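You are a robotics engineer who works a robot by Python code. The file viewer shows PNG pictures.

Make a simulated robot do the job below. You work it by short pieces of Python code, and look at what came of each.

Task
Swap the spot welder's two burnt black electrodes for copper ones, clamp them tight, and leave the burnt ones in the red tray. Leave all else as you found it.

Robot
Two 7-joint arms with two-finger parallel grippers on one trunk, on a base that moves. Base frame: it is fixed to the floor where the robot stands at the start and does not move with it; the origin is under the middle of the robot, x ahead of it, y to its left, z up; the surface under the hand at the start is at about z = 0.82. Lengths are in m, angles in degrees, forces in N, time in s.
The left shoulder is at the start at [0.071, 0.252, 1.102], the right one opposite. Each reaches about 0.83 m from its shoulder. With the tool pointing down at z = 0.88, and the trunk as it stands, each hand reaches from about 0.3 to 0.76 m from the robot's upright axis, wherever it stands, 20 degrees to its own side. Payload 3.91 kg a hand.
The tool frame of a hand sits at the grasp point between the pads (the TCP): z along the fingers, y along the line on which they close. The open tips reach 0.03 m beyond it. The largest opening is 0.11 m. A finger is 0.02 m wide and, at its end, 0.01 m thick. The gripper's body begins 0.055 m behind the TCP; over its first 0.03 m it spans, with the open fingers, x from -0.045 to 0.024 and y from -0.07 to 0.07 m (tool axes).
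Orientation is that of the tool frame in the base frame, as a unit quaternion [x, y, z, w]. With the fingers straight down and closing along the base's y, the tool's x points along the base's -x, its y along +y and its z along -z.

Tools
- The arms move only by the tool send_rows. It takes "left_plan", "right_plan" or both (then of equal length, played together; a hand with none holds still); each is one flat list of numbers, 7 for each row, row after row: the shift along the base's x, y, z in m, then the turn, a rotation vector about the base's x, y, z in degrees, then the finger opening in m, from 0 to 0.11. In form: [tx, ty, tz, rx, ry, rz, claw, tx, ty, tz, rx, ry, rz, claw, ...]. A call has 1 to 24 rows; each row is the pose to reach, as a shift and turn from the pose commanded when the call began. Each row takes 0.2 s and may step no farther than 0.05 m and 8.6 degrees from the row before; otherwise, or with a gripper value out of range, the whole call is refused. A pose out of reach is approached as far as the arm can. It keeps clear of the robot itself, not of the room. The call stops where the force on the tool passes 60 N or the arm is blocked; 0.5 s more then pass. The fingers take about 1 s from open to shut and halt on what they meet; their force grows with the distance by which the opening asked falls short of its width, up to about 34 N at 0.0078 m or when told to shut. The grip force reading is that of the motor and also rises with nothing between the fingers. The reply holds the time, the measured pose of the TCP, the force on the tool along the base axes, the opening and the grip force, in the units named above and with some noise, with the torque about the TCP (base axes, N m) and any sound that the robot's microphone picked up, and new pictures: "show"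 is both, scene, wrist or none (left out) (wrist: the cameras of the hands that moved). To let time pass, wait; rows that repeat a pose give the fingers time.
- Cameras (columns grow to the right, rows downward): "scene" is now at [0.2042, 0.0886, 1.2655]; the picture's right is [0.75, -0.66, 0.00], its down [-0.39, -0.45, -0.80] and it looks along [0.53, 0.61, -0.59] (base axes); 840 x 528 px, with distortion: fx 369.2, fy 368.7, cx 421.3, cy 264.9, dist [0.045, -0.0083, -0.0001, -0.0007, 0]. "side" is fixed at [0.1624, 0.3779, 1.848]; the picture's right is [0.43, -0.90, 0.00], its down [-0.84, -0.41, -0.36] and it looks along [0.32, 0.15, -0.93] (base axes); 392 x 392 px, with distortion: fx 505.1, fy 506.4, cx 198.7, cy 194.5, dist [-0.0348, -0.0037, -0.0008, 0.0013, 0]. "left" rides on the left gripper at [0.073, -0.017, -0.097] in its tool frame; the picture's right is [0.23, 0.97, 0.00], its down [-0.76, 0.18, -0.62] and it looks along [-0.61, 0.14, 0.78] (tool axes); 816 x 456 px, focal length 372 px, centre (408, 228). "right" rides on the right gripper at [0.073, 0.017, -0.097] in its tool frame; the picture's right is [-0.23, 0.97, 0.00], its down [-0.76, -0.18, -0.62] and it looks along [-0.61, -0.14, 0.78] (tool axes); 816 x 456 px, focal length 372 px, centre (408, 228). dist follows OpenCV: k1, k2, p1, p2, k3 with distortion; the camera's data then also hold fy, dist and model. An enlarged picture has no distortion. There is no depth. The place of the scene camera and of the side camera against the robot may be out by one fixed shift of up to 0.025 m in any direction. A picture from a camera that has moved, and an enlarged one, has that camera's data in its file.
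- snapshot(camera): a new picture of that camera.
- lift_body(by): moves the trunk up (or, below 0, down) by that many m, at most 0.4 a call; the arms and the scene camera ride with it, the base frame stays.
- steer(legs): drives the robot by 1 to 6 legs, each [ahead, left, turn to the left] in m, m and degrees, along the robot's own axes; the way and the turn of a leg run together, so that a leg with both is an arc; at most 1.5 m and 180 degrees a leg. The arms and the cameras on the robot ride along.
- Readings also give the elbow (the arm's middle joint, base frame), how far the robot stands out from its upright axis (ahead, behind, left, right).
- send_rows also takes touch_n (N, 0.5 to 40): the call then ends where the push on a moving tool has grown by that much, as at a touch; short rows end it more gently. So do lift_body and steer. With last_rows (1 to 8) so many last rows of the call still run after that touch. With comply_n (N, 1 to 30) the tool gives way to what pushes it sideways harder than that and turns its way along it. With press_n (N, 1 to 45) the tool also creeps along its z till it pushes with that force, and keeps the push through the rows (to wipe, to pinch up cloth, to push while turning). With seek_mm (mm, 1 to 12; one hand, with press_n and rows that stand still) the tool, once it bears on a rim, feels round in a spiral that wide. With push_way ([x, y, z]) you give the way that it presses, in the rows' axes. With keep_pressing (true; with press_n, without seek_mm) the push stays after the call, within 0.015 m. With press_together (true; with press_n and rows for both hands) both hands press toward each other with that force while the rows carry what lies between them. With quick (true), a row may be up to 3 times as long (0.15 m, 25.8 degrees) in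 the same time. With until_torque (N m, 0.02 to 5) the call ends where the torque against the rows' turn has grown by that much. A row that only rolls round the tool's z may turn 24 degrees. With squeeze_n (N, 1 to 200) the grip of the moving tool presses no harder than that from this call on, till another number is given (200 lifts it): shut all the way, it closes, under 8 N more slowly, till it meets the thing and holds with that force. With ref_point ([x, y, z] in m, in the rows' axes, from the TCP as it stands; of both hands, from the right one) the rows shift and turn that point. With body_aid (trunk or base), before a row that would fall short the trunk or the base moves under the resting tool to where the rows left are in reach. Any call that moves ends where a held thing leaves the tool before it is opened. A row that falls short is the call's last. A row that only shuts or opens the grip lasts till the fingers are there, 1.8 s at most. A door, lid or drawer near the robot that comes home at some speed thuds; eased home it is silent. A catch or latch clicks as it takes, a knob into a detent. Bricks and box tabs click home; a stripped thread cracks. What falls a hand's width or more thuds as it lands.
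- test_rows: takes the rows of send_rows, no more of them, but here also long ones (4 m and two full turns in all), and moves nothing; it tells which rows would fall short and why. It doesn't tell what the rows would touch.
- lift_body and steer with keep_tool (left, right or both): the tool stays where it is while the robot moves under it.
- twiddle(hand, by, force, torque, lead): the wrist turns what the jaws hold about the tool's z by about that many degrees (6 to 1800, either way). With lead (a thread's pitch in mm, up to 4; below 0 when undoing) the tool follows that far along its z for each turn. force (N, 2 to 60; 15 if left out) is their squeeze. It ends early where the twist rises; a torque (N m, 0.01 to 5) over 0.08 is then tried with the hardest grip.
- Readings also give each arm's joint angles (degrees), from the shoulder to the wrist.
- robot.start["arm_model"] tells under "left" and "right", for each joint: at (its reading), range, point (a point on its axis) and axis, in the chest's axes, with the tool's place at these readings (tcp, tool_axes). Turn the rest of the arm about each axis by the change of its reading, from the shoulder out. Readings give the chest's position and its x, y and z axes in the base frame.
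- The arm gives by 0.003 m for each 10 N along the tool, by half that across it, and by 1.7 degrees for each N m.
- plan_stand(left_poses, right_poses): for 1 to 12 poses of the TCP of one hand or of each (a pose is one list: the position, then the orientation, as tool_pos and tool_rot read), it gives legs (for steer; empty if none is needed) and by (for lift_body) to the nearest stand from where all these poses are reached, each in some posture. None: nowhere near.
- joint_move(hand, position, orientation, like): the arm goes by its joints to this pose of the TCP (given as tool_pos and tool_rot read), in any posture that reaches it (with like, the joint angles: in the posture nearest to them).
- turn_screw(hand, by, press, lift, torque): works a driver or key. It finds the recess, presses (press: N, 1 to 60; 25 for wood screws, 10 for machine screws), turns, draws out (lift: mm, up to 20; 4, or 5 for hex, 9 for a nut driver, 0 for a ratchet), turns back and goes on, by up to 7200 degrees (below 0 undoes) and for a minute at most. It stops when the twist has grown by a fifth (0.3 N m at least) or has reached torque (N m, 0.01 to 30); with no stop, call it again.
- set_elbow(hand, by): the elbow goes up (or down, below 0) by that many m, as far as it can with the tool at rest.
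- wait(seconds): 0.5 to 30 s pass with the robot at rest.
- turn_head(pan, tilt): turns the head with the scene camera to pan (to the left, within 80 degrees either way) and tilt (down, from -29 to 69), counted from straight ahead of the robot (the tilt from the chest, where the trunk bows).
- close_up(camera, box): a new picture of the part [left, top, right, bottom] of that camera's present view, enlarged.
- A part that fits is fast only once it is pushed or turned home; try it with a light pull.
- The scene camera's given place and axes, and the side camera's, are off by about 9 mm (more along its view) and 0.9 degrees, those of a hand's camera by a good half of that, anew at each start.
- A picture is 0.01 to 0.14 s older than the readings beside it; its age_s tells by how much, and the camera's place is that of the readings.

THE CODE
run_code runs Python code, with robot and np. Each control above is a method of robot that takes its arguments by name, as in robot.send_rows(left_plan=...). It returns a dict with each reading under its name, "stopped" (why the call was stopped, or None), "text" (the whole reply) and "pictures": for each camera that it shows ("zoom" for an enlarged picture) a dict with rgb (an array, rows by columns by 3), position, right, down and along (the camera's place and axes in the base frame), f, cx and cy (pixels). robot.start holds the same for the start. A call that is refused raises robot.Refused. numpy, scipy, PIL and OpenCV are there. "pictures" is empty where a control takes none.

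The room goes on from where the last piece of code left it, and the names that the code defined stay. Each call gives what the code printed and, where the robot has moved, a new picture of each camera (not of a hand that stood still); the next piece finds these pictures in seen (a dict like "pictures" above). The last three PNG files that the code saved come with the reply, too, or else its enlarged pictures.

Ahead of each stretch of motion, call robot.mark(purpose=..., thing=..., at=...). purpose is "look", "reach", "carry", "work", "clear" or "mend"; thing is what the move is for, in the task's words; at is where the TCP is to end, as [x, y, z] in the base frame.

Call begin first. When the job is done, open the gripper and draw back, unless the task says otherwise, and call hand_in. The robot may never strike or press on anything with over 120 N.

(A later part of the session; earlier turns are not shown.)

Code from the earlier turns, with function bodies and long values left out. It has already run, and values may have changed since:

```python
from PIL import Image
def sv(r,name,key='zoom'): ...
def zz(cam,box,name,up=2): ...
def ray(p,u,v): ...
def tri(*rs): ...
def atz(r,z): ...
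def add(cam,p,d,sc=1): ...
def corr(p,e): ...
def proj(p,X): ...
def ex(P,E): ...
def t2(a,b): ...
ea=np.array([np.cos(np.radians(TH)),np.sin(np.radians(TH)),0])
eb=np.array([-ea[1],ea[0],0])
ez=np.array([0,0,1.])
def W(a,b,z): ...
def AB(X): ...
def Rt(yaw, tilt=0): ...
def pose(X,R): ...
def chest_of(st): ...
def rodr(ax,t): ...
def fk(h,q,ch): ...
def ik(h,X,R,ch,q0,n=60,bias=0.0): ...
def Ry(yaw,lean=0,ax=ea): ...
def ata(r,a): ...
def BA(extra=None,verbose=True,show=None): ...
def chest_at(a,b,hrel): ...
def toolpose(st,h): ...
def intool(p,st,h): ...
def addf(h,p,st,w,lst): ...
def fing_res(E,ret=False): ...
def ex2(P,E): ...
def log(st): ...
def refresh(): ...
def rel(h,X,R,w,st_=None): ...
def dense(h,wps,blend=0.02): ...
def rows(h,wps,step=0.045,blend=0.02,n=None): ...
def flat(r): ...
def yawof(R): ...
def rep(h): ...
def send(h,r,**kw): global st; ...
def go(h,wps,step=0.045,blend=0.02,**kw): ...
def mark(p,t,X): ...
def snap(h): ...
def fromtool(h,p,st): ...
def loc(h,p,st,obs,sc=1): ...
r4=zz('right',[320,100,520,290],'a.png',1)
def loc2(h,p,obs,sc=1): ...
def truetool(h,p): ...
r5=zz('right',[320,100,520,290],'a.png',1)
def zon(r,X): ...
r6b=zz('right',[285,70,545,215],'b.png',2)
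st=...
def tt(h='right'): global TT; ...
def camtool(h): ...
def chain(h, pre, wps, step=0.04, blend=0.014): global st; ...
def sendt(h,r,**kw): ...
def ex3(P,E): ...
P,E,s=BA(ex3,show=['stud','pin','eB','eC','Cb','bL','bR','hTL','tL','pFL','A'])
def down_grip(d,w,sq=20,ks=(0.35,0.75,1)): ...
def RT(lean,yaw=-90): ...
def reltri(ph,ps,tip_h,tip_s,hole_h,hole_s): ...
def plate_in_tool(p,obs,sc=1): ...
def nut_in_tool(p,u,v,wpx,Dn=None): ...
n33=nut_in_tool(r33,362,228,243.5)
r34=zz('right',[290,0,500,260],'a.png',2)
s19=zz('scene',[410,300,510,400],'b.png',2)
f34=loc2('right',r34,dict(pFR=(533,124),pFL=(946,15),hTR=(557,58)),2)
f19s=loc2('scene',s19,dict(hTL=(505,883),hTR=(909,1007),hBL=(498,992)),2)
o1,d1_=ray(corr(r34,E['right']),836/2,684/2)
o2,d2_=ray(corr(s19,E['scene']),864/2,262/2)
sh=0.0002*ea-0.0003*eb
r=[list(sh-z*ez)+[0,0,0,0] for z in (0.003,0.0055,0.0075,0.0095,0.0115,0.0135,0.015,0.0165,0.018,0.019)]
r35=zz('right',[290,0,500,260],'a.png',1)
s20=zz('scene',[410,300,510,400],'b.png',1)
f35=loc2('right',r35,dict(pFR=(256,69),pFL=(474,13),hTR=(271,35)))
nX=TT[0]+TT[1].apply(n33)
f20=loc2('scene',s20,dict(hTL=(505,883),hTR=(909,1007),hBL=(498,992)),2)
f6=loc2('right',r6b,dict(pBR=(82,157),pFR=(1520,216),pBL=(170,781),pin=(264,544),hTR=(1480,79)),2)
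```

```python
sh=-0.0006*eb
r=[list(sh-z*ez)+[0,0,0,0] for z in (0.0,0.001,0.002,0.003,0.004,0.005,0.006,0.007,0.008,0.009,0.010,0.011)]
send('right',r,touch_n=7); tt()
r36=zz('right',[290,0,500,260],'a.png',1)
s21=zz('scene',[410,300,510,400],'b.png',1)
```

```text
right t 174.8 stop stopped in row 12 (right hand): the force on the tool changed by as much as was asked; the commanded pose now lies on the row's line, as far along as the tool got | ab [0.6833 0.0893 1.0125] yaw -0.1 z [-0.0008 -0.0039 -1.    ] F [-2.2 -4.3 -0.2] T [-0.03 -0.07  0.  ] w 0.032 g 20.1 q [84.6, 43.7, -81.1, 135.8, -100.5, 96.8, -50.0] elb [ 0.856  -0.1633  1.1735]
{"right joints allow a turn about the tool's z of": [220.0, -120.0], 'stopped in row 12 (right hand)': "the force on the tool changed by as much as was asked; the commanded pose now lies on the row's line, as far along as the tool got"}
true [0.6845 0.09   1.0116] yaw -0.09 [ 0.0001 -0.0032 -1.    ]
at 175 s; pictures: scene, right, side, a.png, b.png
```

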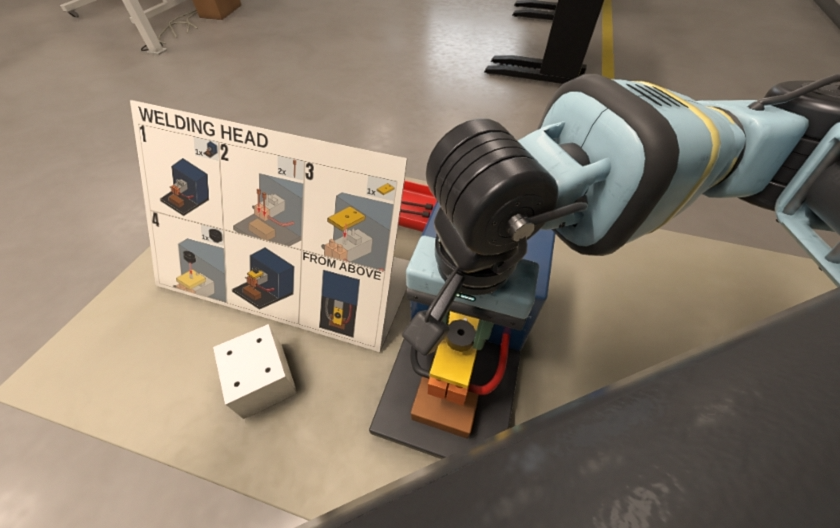

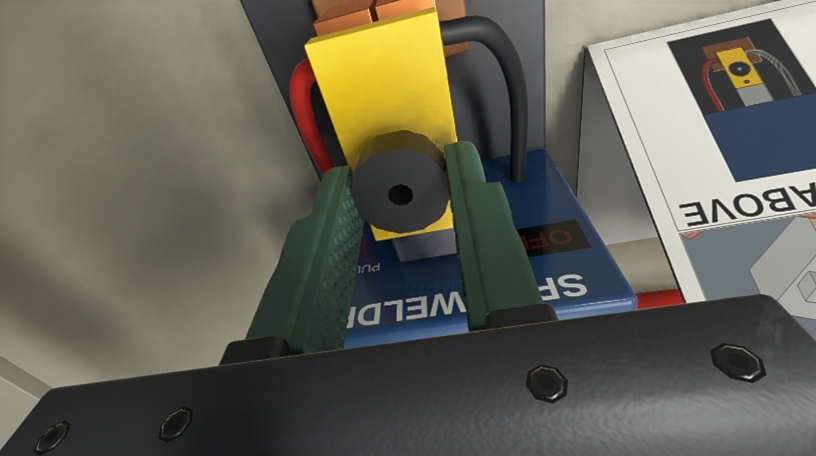

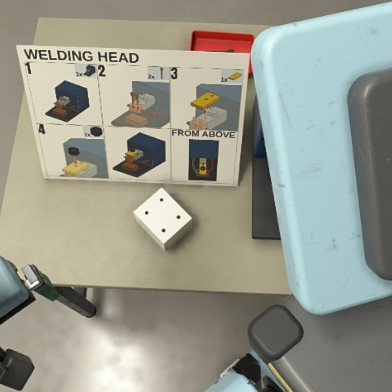

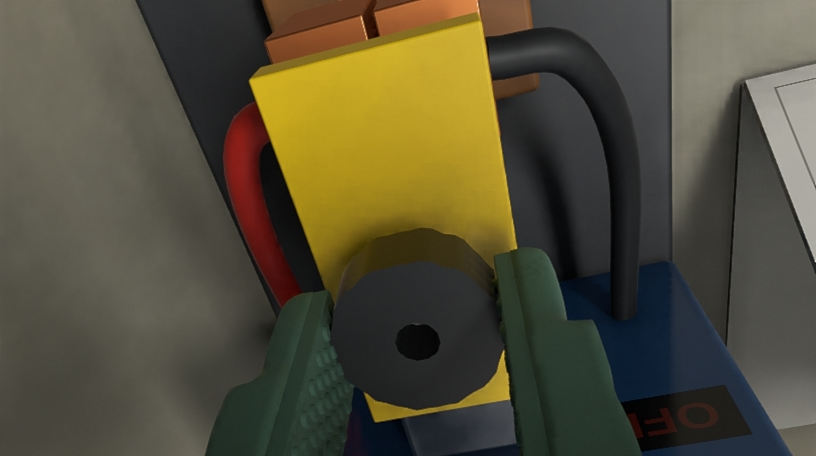

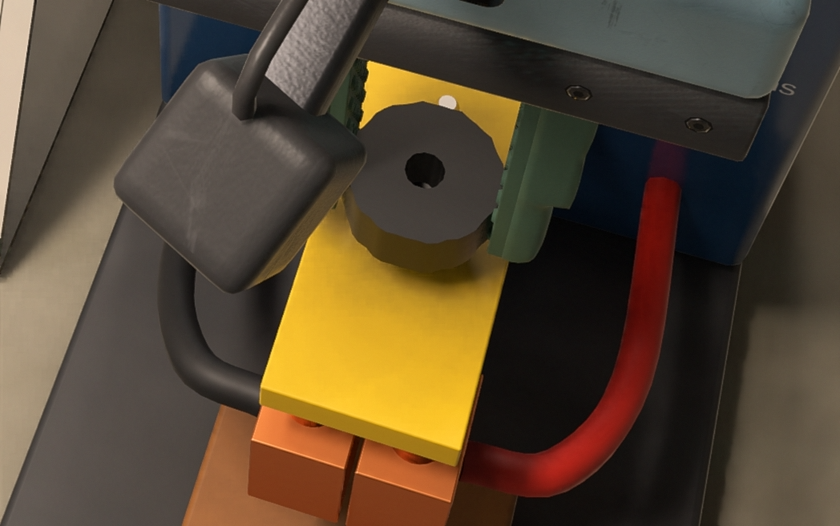

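```python
f36=loc2('right',r36,dict(pFR=(249,80),pFL=(480,22),hTR=(265,42),pBR=(374,422)))
sh=(P['stud']+f36-(TT[0]+TT[1].apply([0,0,0.019])))*[1,1,0]+0.00012*np.array(st['right_contact_force'])*[1,1,0]; print(AB(sh))
assert np.linalg.norm(sh)<0.003
mark('work','clamp nut (tighten)',W(0.6828,0.0898,1.008))
send('right',[[0,0,0,0,0,0,0.040],list(sh)+[0,0,0,0.040]]); tt()
r37=zz('right',[290,0,500,260],'a.png',1)
```

```text
loc2 offset ab [ 0.0008 -0.0002 -0.0009] rot [-0.0296 -0.0078 -0.2022] res 1.3
[-0.0011 -0.0009 -0.    ]
right t 175.7 stop None | ab [0.6833 0.0893 1.0126] yaw -0.1 z [ 0.002  -0.0004 -1.    ] F [-0.1  0.5  0.2] T [-0.01  0.01  0.  ] w 0.04 g 0.1 q [84.6, 43.8, -81.1, 136.0, -100.6, 96.7, -49.9] elb [ 0.8559 -0.1652  1.1718]
{"right joints allow a turn about the tool's z of": [220.0, -120.0]}
true [0.6845 0.0899 1.0116] yaw -0.10 [ 0.0009 -0.0014 -1.    ]
at 176 s; pictures: scene, right, side, a.png
```

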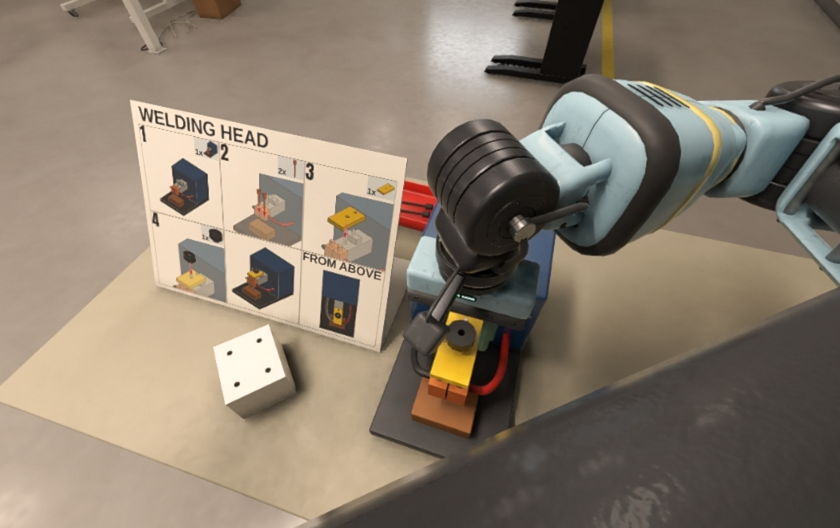

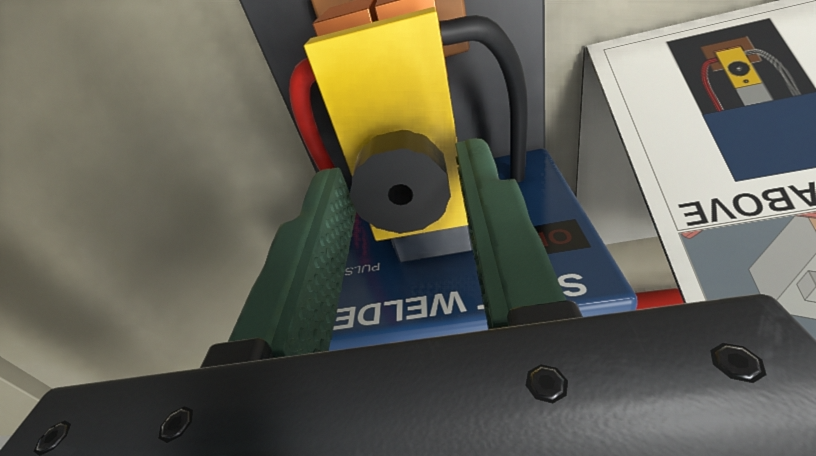

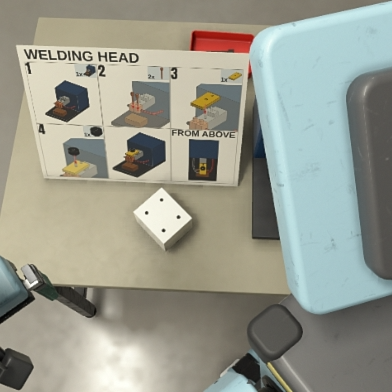

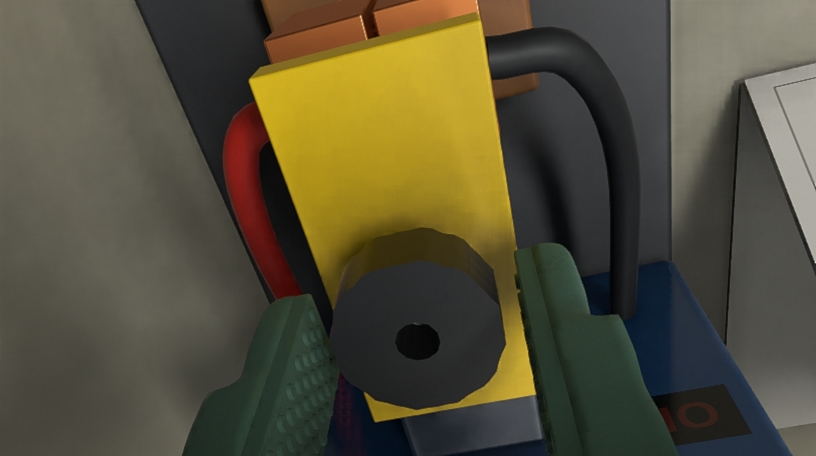

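```python
st=robot.twiddle(hand='right',by=1800,force=15,torque=0.6,lead=1.25); rep('right'); tt()
print({k:v for k,v in st.items() if k not in robot.start})
r38=zz('right',[290,0,500,260],'a.png',1)
r38b=zz('right',[320,100,520,290],'c.png',1)
s22=zz('scene',[410,300,510,400],'b.png',1)
```

```text
right t 245.5 stop it turns too hard, or the strokes slip, at about 0.53 N m | ab [0.6814 0.09   1.0074] yaw -27.3 z [-0.0028  0.0035 -1.    ] F [-0.2 -0.3  0.6] T [-0.01 -0.02 -0.01] w 0.0497 g 0.0 q [73.2, 42.0, -70.2, 136.0, -104.5, 104.5, -24.7] elb [ 0.8445 -0.1657  1.126 ]
{'left_mean force': [-0.08, 0.21, 0.07], 'right_mean force': [-0.17, -0.07, -0.1], 'fingers rolled': 1460.0, 'strokes': 12}
true [0.6806 0.0902 1.0068] yaw -27.54 [-0.0048  0.0033 -1.    ]
{'left_mean force': [-0.08, 0.21, 0.07], 'right_mean force': [-0.17, -0.07, -0.1], 'fingers rolled': 1460.0, 'strokes': 12}
at 246 s; pictures: scene, right, side, a.png, c.png, b.png
```

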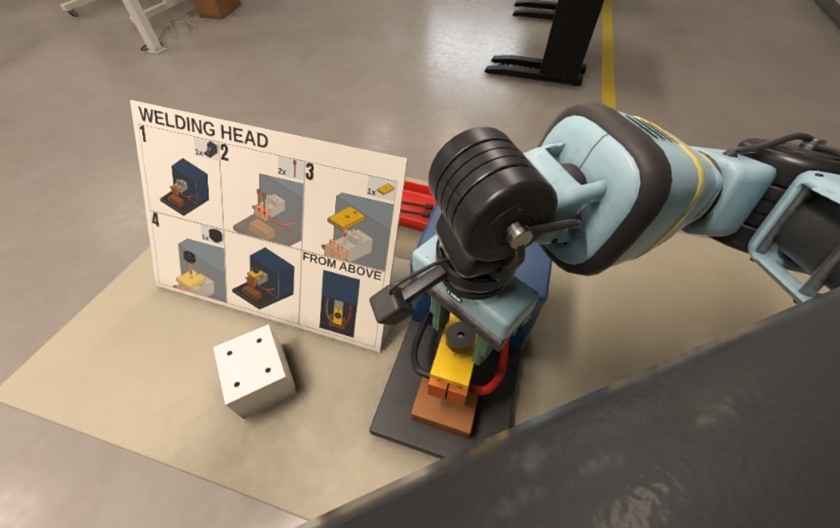

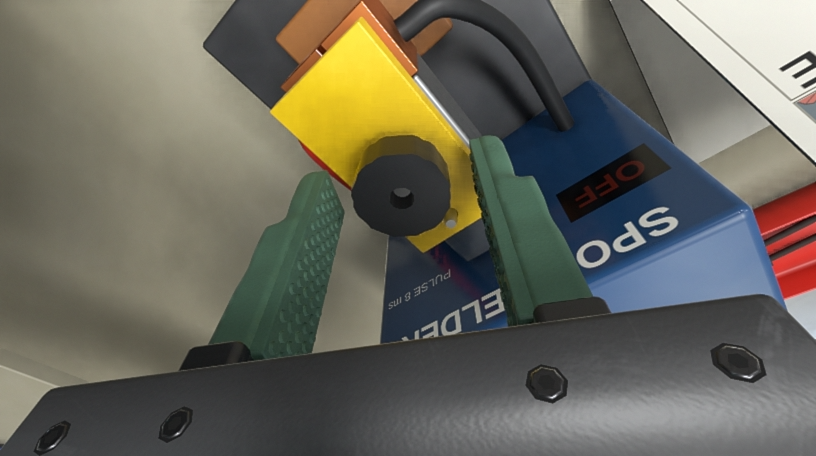

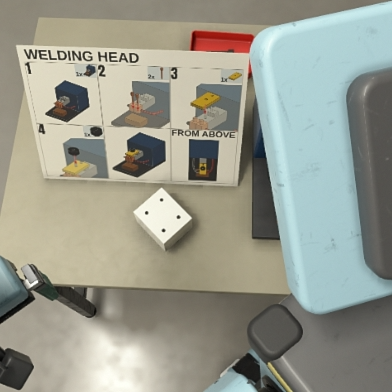

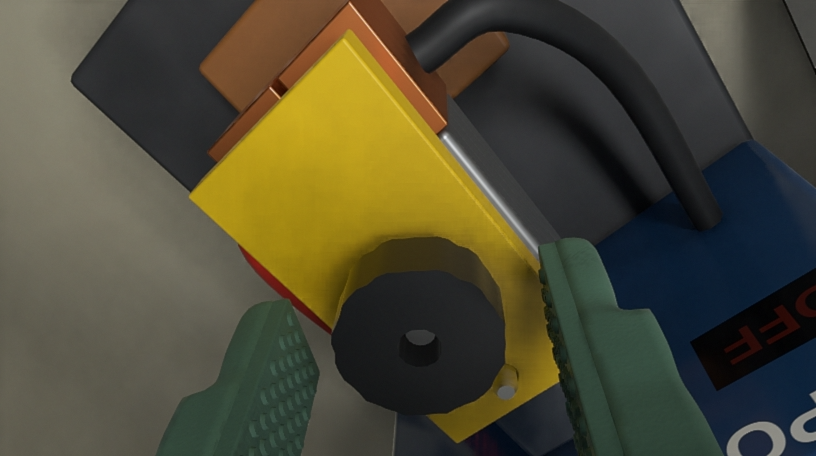

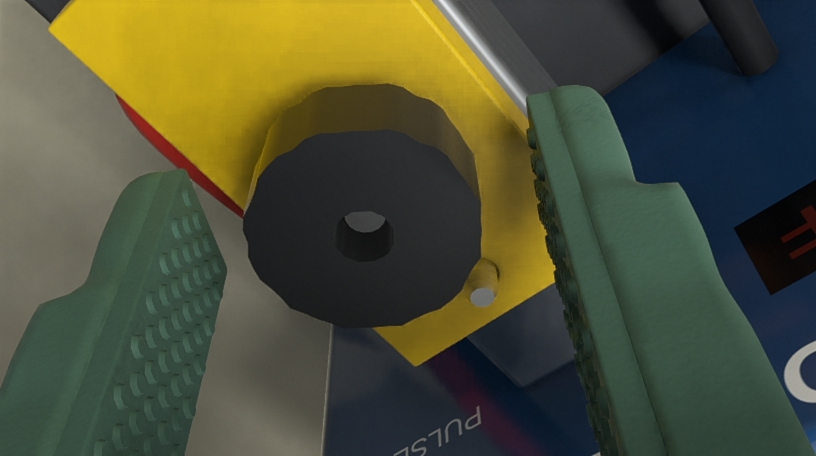

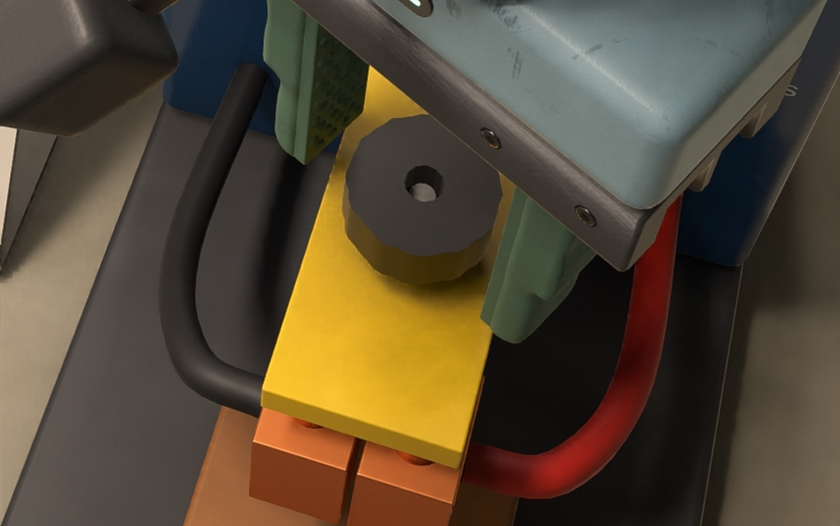

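```python
from scipy.ndimage import map_coordinates
def rect(p,u,v,zt,half=0.02,N=800):
    c=corr(p,E['right']); X0=atz(ray(c,u,v),zt)
    g=np.linspace(-half,half,N); A,B=np.meshgrid(g,g)
    X=X0+A[...,None]*ea+B[...,None]*eb-c['position']; z=X@c['along']
    U=c['cx']+c['f']*(X@c['right'])/z; V=c['cy']+c['f']*(X@c['down'])/z
    return np.stack([map_coordinates(p['rgb'][...,k].astype(float),[V,U],order=3) for k in range(3)],-1)[::-1].clip(0,255)
ims=[rect(r4,361,236,0.9945),rect(r38b,364,236,0.9945)]
Image.fromarray((255*(np.hstack(ims)/255)**0.6).astype(np.uint8)).save('a.png')
def sliver(p,u,v):
    g=p['rgb'].astype(float).mean(2)[v-32:v+32,u-36:u+36]
    hi=np.percentile(g,96); lo=np.median(g); 
    col=g[:,33:40].mean(1); gr=np.gradient(col)
    def edge(sign,a,b):
        k=a+np.argmax(sign*gr[a:b]); w=np.clip(sign*gr[k-2:k+3],0,None); return (w*np.arange(k-2,k+3)).sum()/w.sum()
    return round(edge(-1,14,36)-edge(1,3,14),2)
print('visible stud length px: start',sliver(r4,361,236),'one turn undone',sliver(r5,366,234),'now',sliver(r38b,364,236))
```

```text
visible stud length px: start 20.34 one turn undone 15.17 now 20.9
at 246 s; pictures: a.png
```

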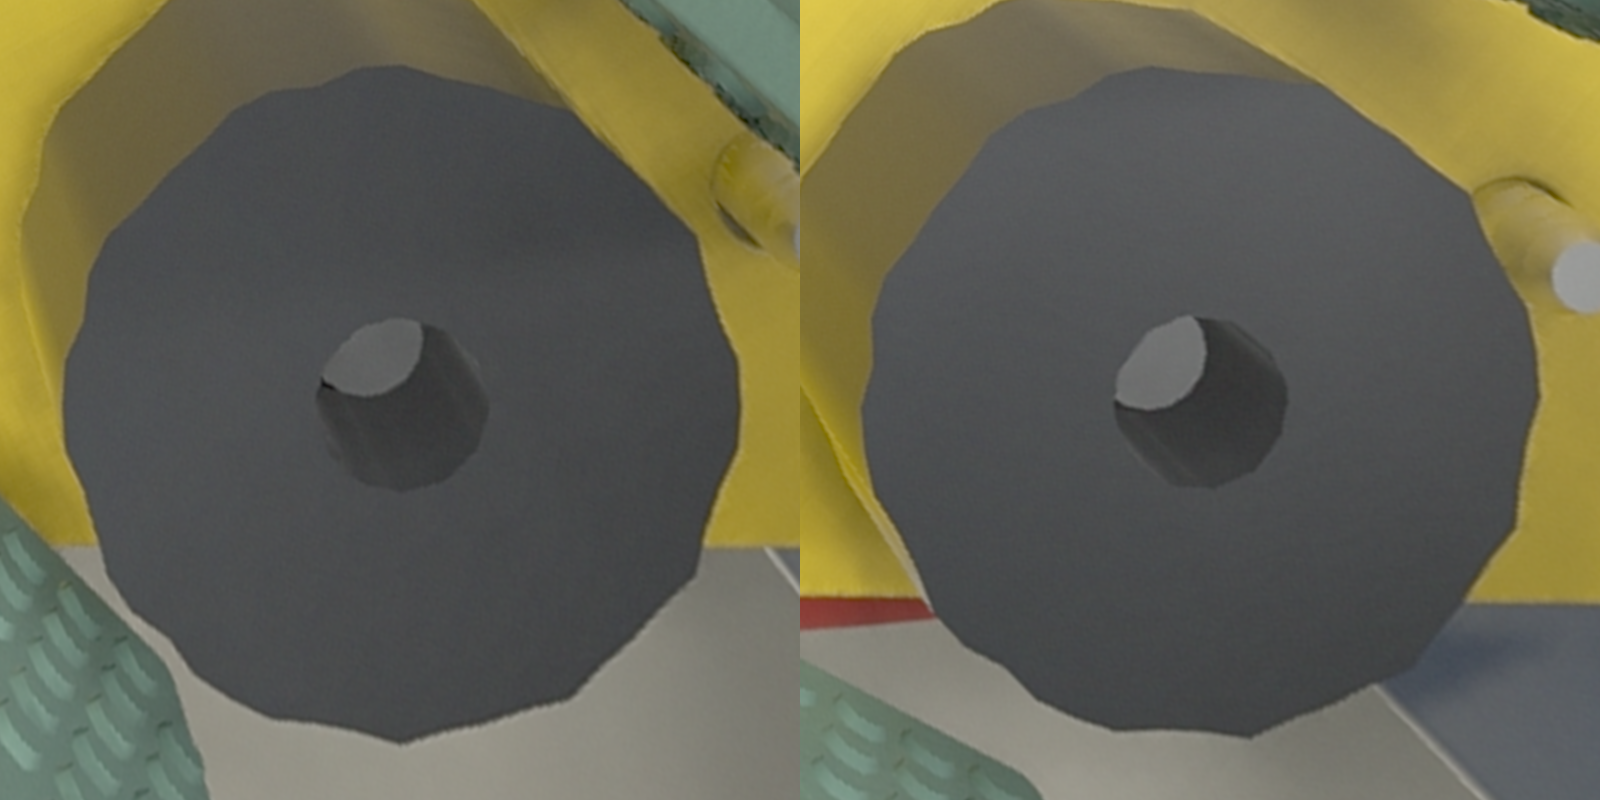

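```python
from scipy.ndimage import gaussian_filter
def prof(im):
    th=np.radians(np.arange(0,360,0.5)); rr=np.arange(312,352,0.5)
    g=gaussian_filter(np.log(im+5),(2,2,0))
    pol=np.stack([map_coordinates(g[...,k],[402-rr[None]*np.sin(th[:,None]),400+rr[None]*np.cos(th[:,None])],order=1) for k in range(3)],-1)
    gr=np.linalg.norm(np.gradient(pol,axis=1),axis=2); gr=gaussian_filter(gr,(1,1))**4
    r=(gr*rr).sum(1)/gr.sum(1)
    A=np.stack([np.ones_like(th)]+[f(k*th) for k in (1,2) for f in (np.cos,np.sin)],1)
    return r-A@np.linalg.lstsq(A,r,rcond=None)[0]
p0,p1=prof(ims[0]),prof(ims[1])
cc=np.array([np.sqrt(np.mean((np.roll(p0,k)-p1)**2)) for k in range(720)])
print([( (k/2+180)%360-180,round(cc[k],2)) for k in range(720) if cc[k]==min(np.roll(cc,-k+10)[:21])])
F0,F1=np.fft.rfft(p0),np.fft.rfft(p1)
for k in np.argsort(-np.abs(F0))[:6]: print(k,round(abs(F0[k])/360,2),round(abs(F1[k])/360,2),round(-np.degrees(np.angle(F1[k]/F0[k]))/k,1),'mod',round(360/k,1))
```

```text
[(9.0, np.float64(2.19)), (39.0, np.float64(4.87)), (68.5, np.float64(3.71)), (99.5, np.float64(4.61)), (129.0, np.float64(3.93)), (159.0, np.float64(4.6)), (-171.0, np.float64(3.78)), (-142.0, np.float64(4.23)), (-111.5, np.float64(3.72)), (-81.5, np.float64(4.35)), (-51.0, np.float64(4.15)), (-21.5, np.float64(4.54))]
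12 4.27 4.34 8.9 mod 30.0
6 1.8 1.76 13.2 mod 60.0
3 1.23 0.91 -1.4 mod 120.0
5 0.93 0.99 2.5 mod 72.0
11 0.9 0.44 13.1 mod 32.7
14 0.9 0.99 9.5 mod 25.7
at 246 s; pictures: none, as the robot has not moved
```

```python
t,R=toolpose(st,'right')
mark('work','clamp nut (final twist)',t)
r=[[0,0,0,0,0,-4,0.042],[0,0,0,0,0,-8,0.038],[0,0,0,0,0,-8,0.0]]+[[0,0,0,0,0,-8-1.5*i,0.0] for i in range(1,13)]
send('right',r,squeeze_n=200,until_torque=0.9); tt()
r39=zz('right',[320,100,520,290],'c.png',1)
im2=rect(r39,364,236,0.9945)
Image.fromarray((255*(np.hstack([ims[0],im2])/255)**0.6).astype(np.uint8)).save('a.png')
```

```text
right t 250.2 stop None | ab [0.6814 0.0897 1.0074] yaw -51.8 z [-0.0048  0.0036 -1.    ] F [-1.8 -0.9  0.6] T [-0.01 -0.06  0.77] w 0.032 g 34.2 q [77.9, 43.2, -75.4, 136.0, -103.3, 100.4, 0.5] elb [ 0.8507 -0.1648  1.1461]
{"right joints allow a turn about the tool's z of": [170.0, -170.0]}
true [0.6829 0.0896 1.0085] yaw -51.88 [-0.0031  0.0053 -1.    ]
at 250 s; pictures: scene, right, side, c.png, a.png
```

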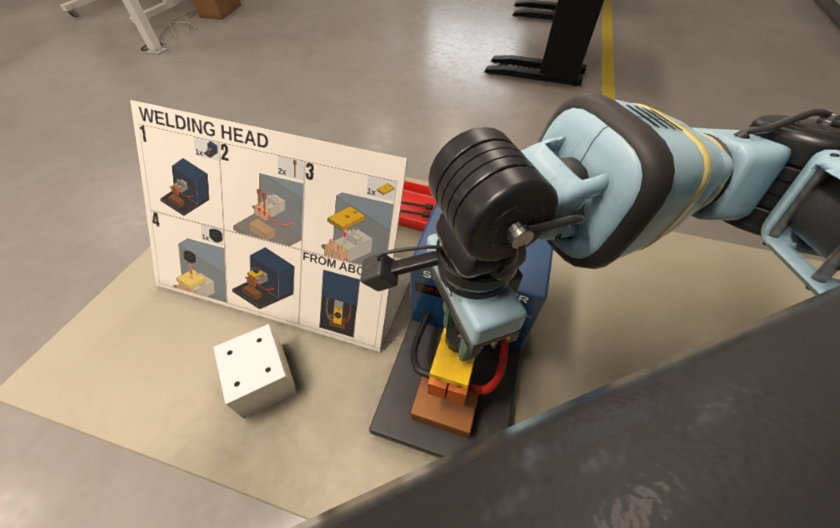

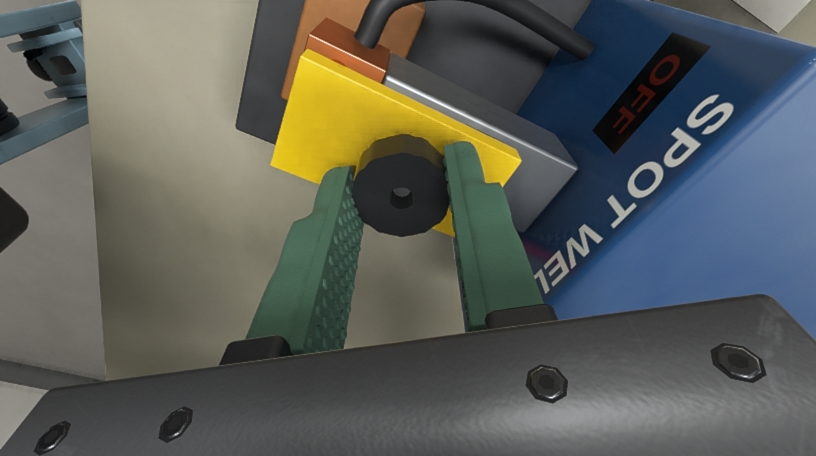

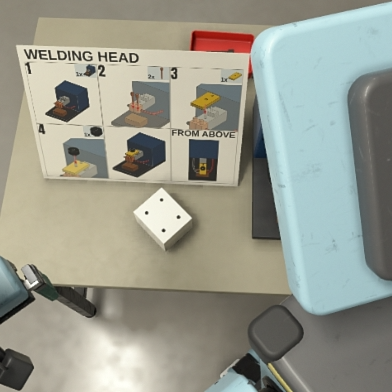

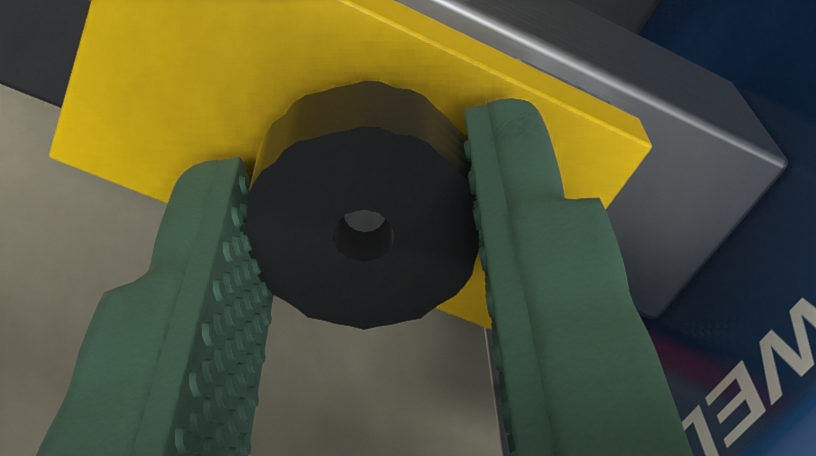

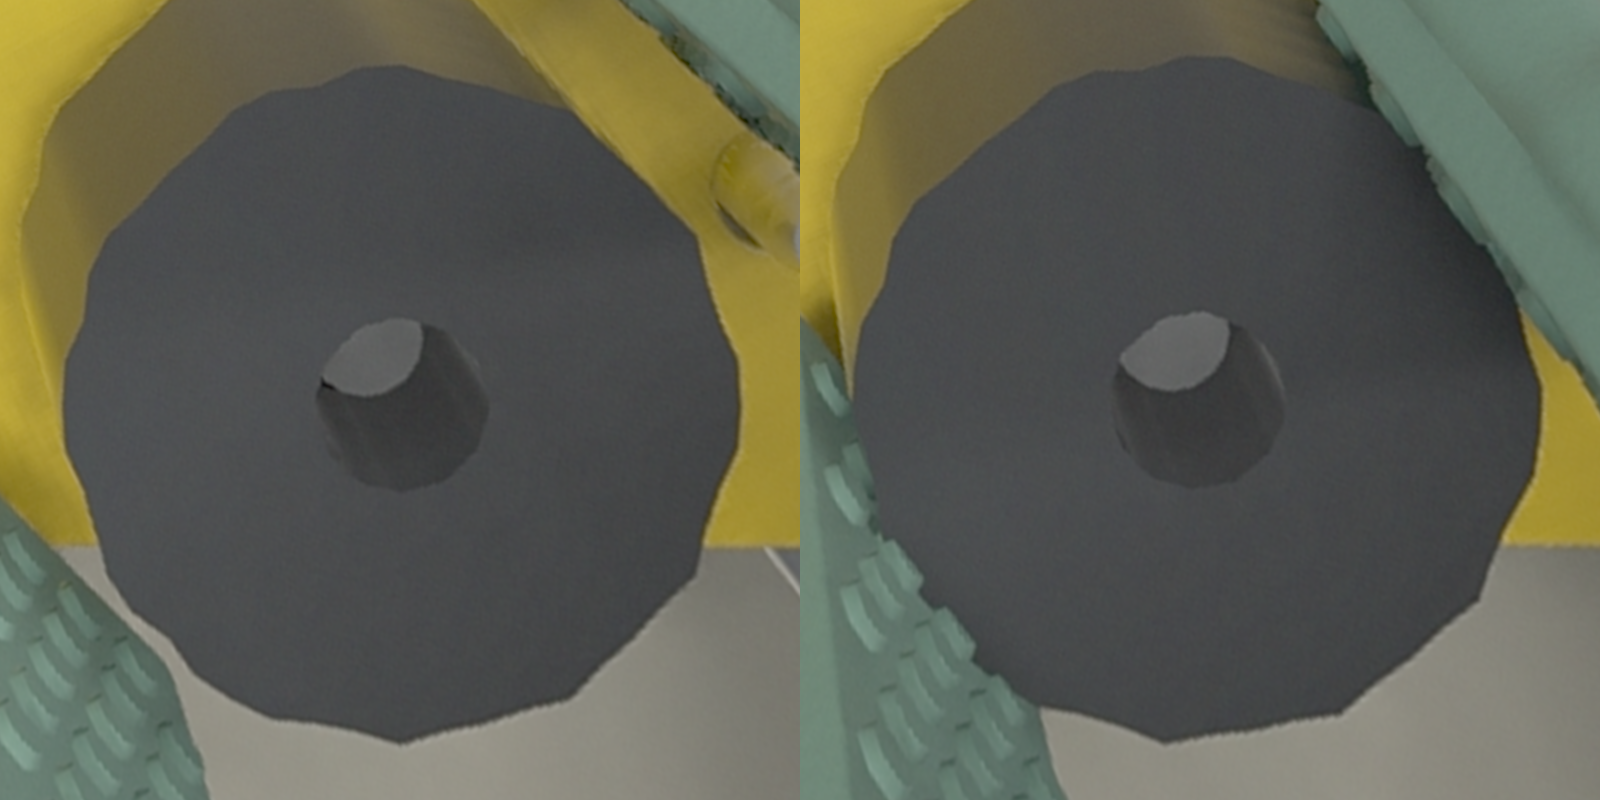

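```python
END=W(0.81,-0.08,1.14)
mark('clear','clamp nut',END)
t,R=toolpose(st,'right')
r=chain('right',[[0,0,0,0,0,0,0.05]],[(t+0.07*ez,R,0.06),(W(0.765,0.02,1.12),R,0.08),(END,R,0.09)],step=0.04)
sendt('right',r)
zz('scene',[395,285,535,445],'a.png',1)
zz('scene',[370,165,480,245],'b.png',1)
zz('side',[10,10,270,260],'c.png',2);
```

```text
right t 253.1 stop None | ab [ 0.8109 -0.0798  1.1384] yaw -53.2 z [-0.006   0.0021 -1.    ] F [ 0.6 -0.7  0.8] T [0.01 0.04 0.01] w 0.0898 g 0.0 q [92.9, 84.9, -62.9, 134.2, -77.1, 103.5, -36.6] elb [ 0.7832 -0.3766  1.2498]
{"right joints allow a turn about the tool's z of": [200.0, -130.0]}
at 253 s; pictures: scene, right, side, a.png, b.png, c.png
```

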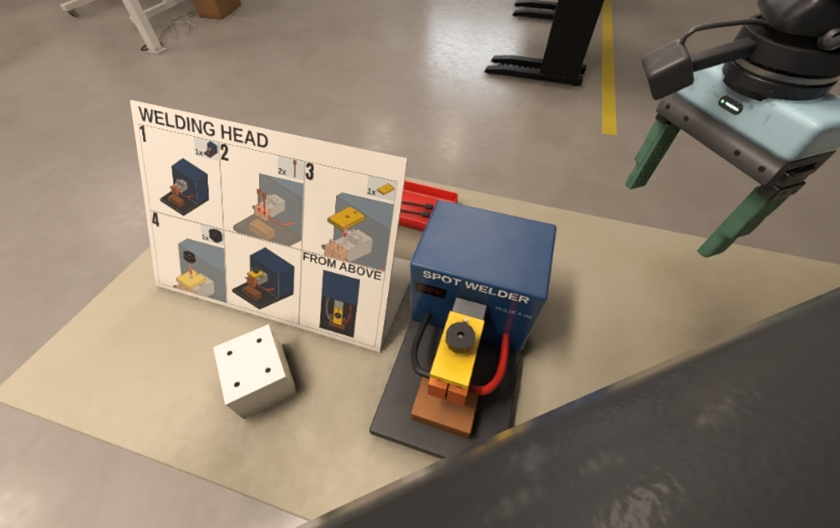

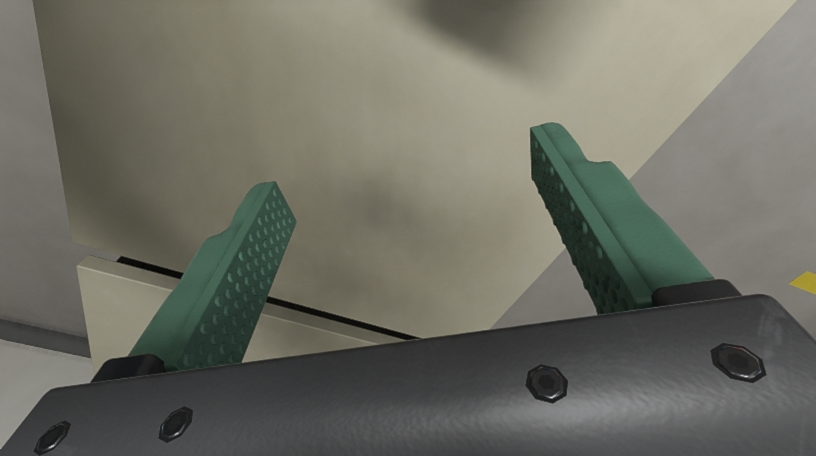

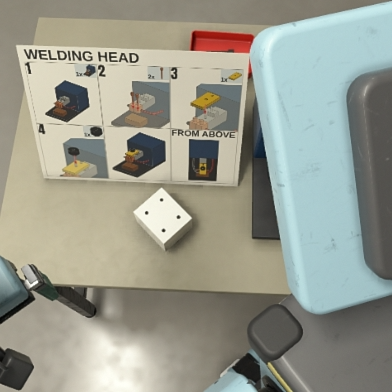

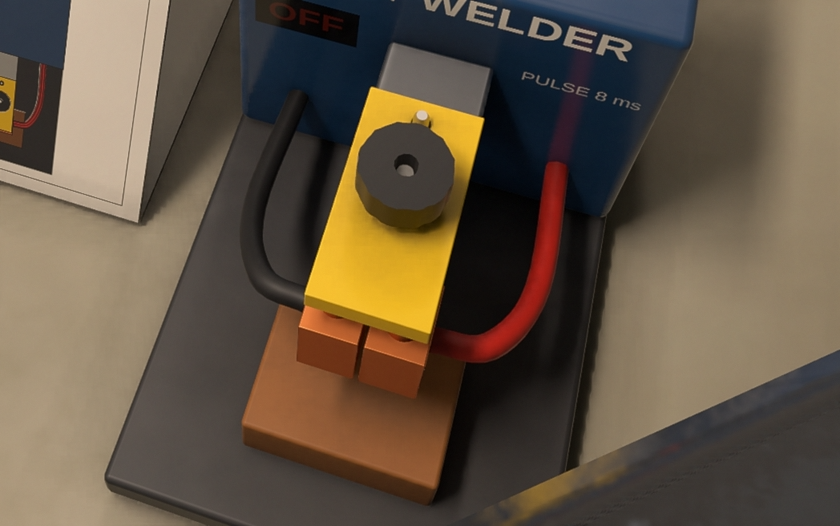

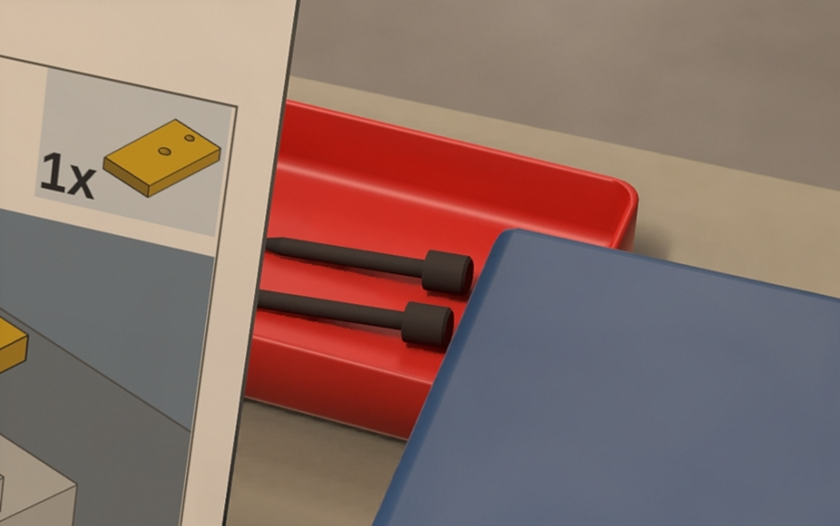

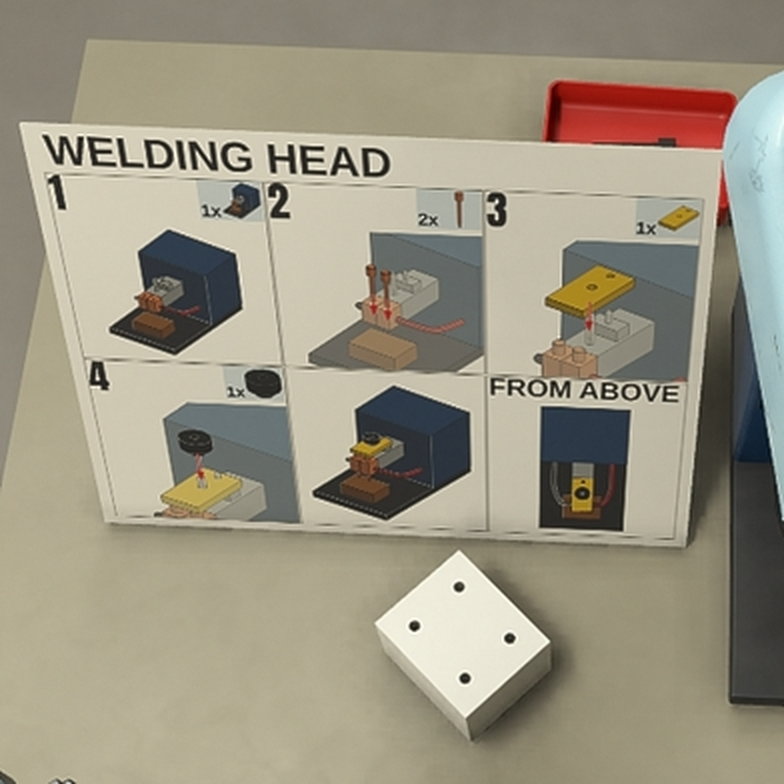

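Request:
hand_in()

```text
Handed in.
```

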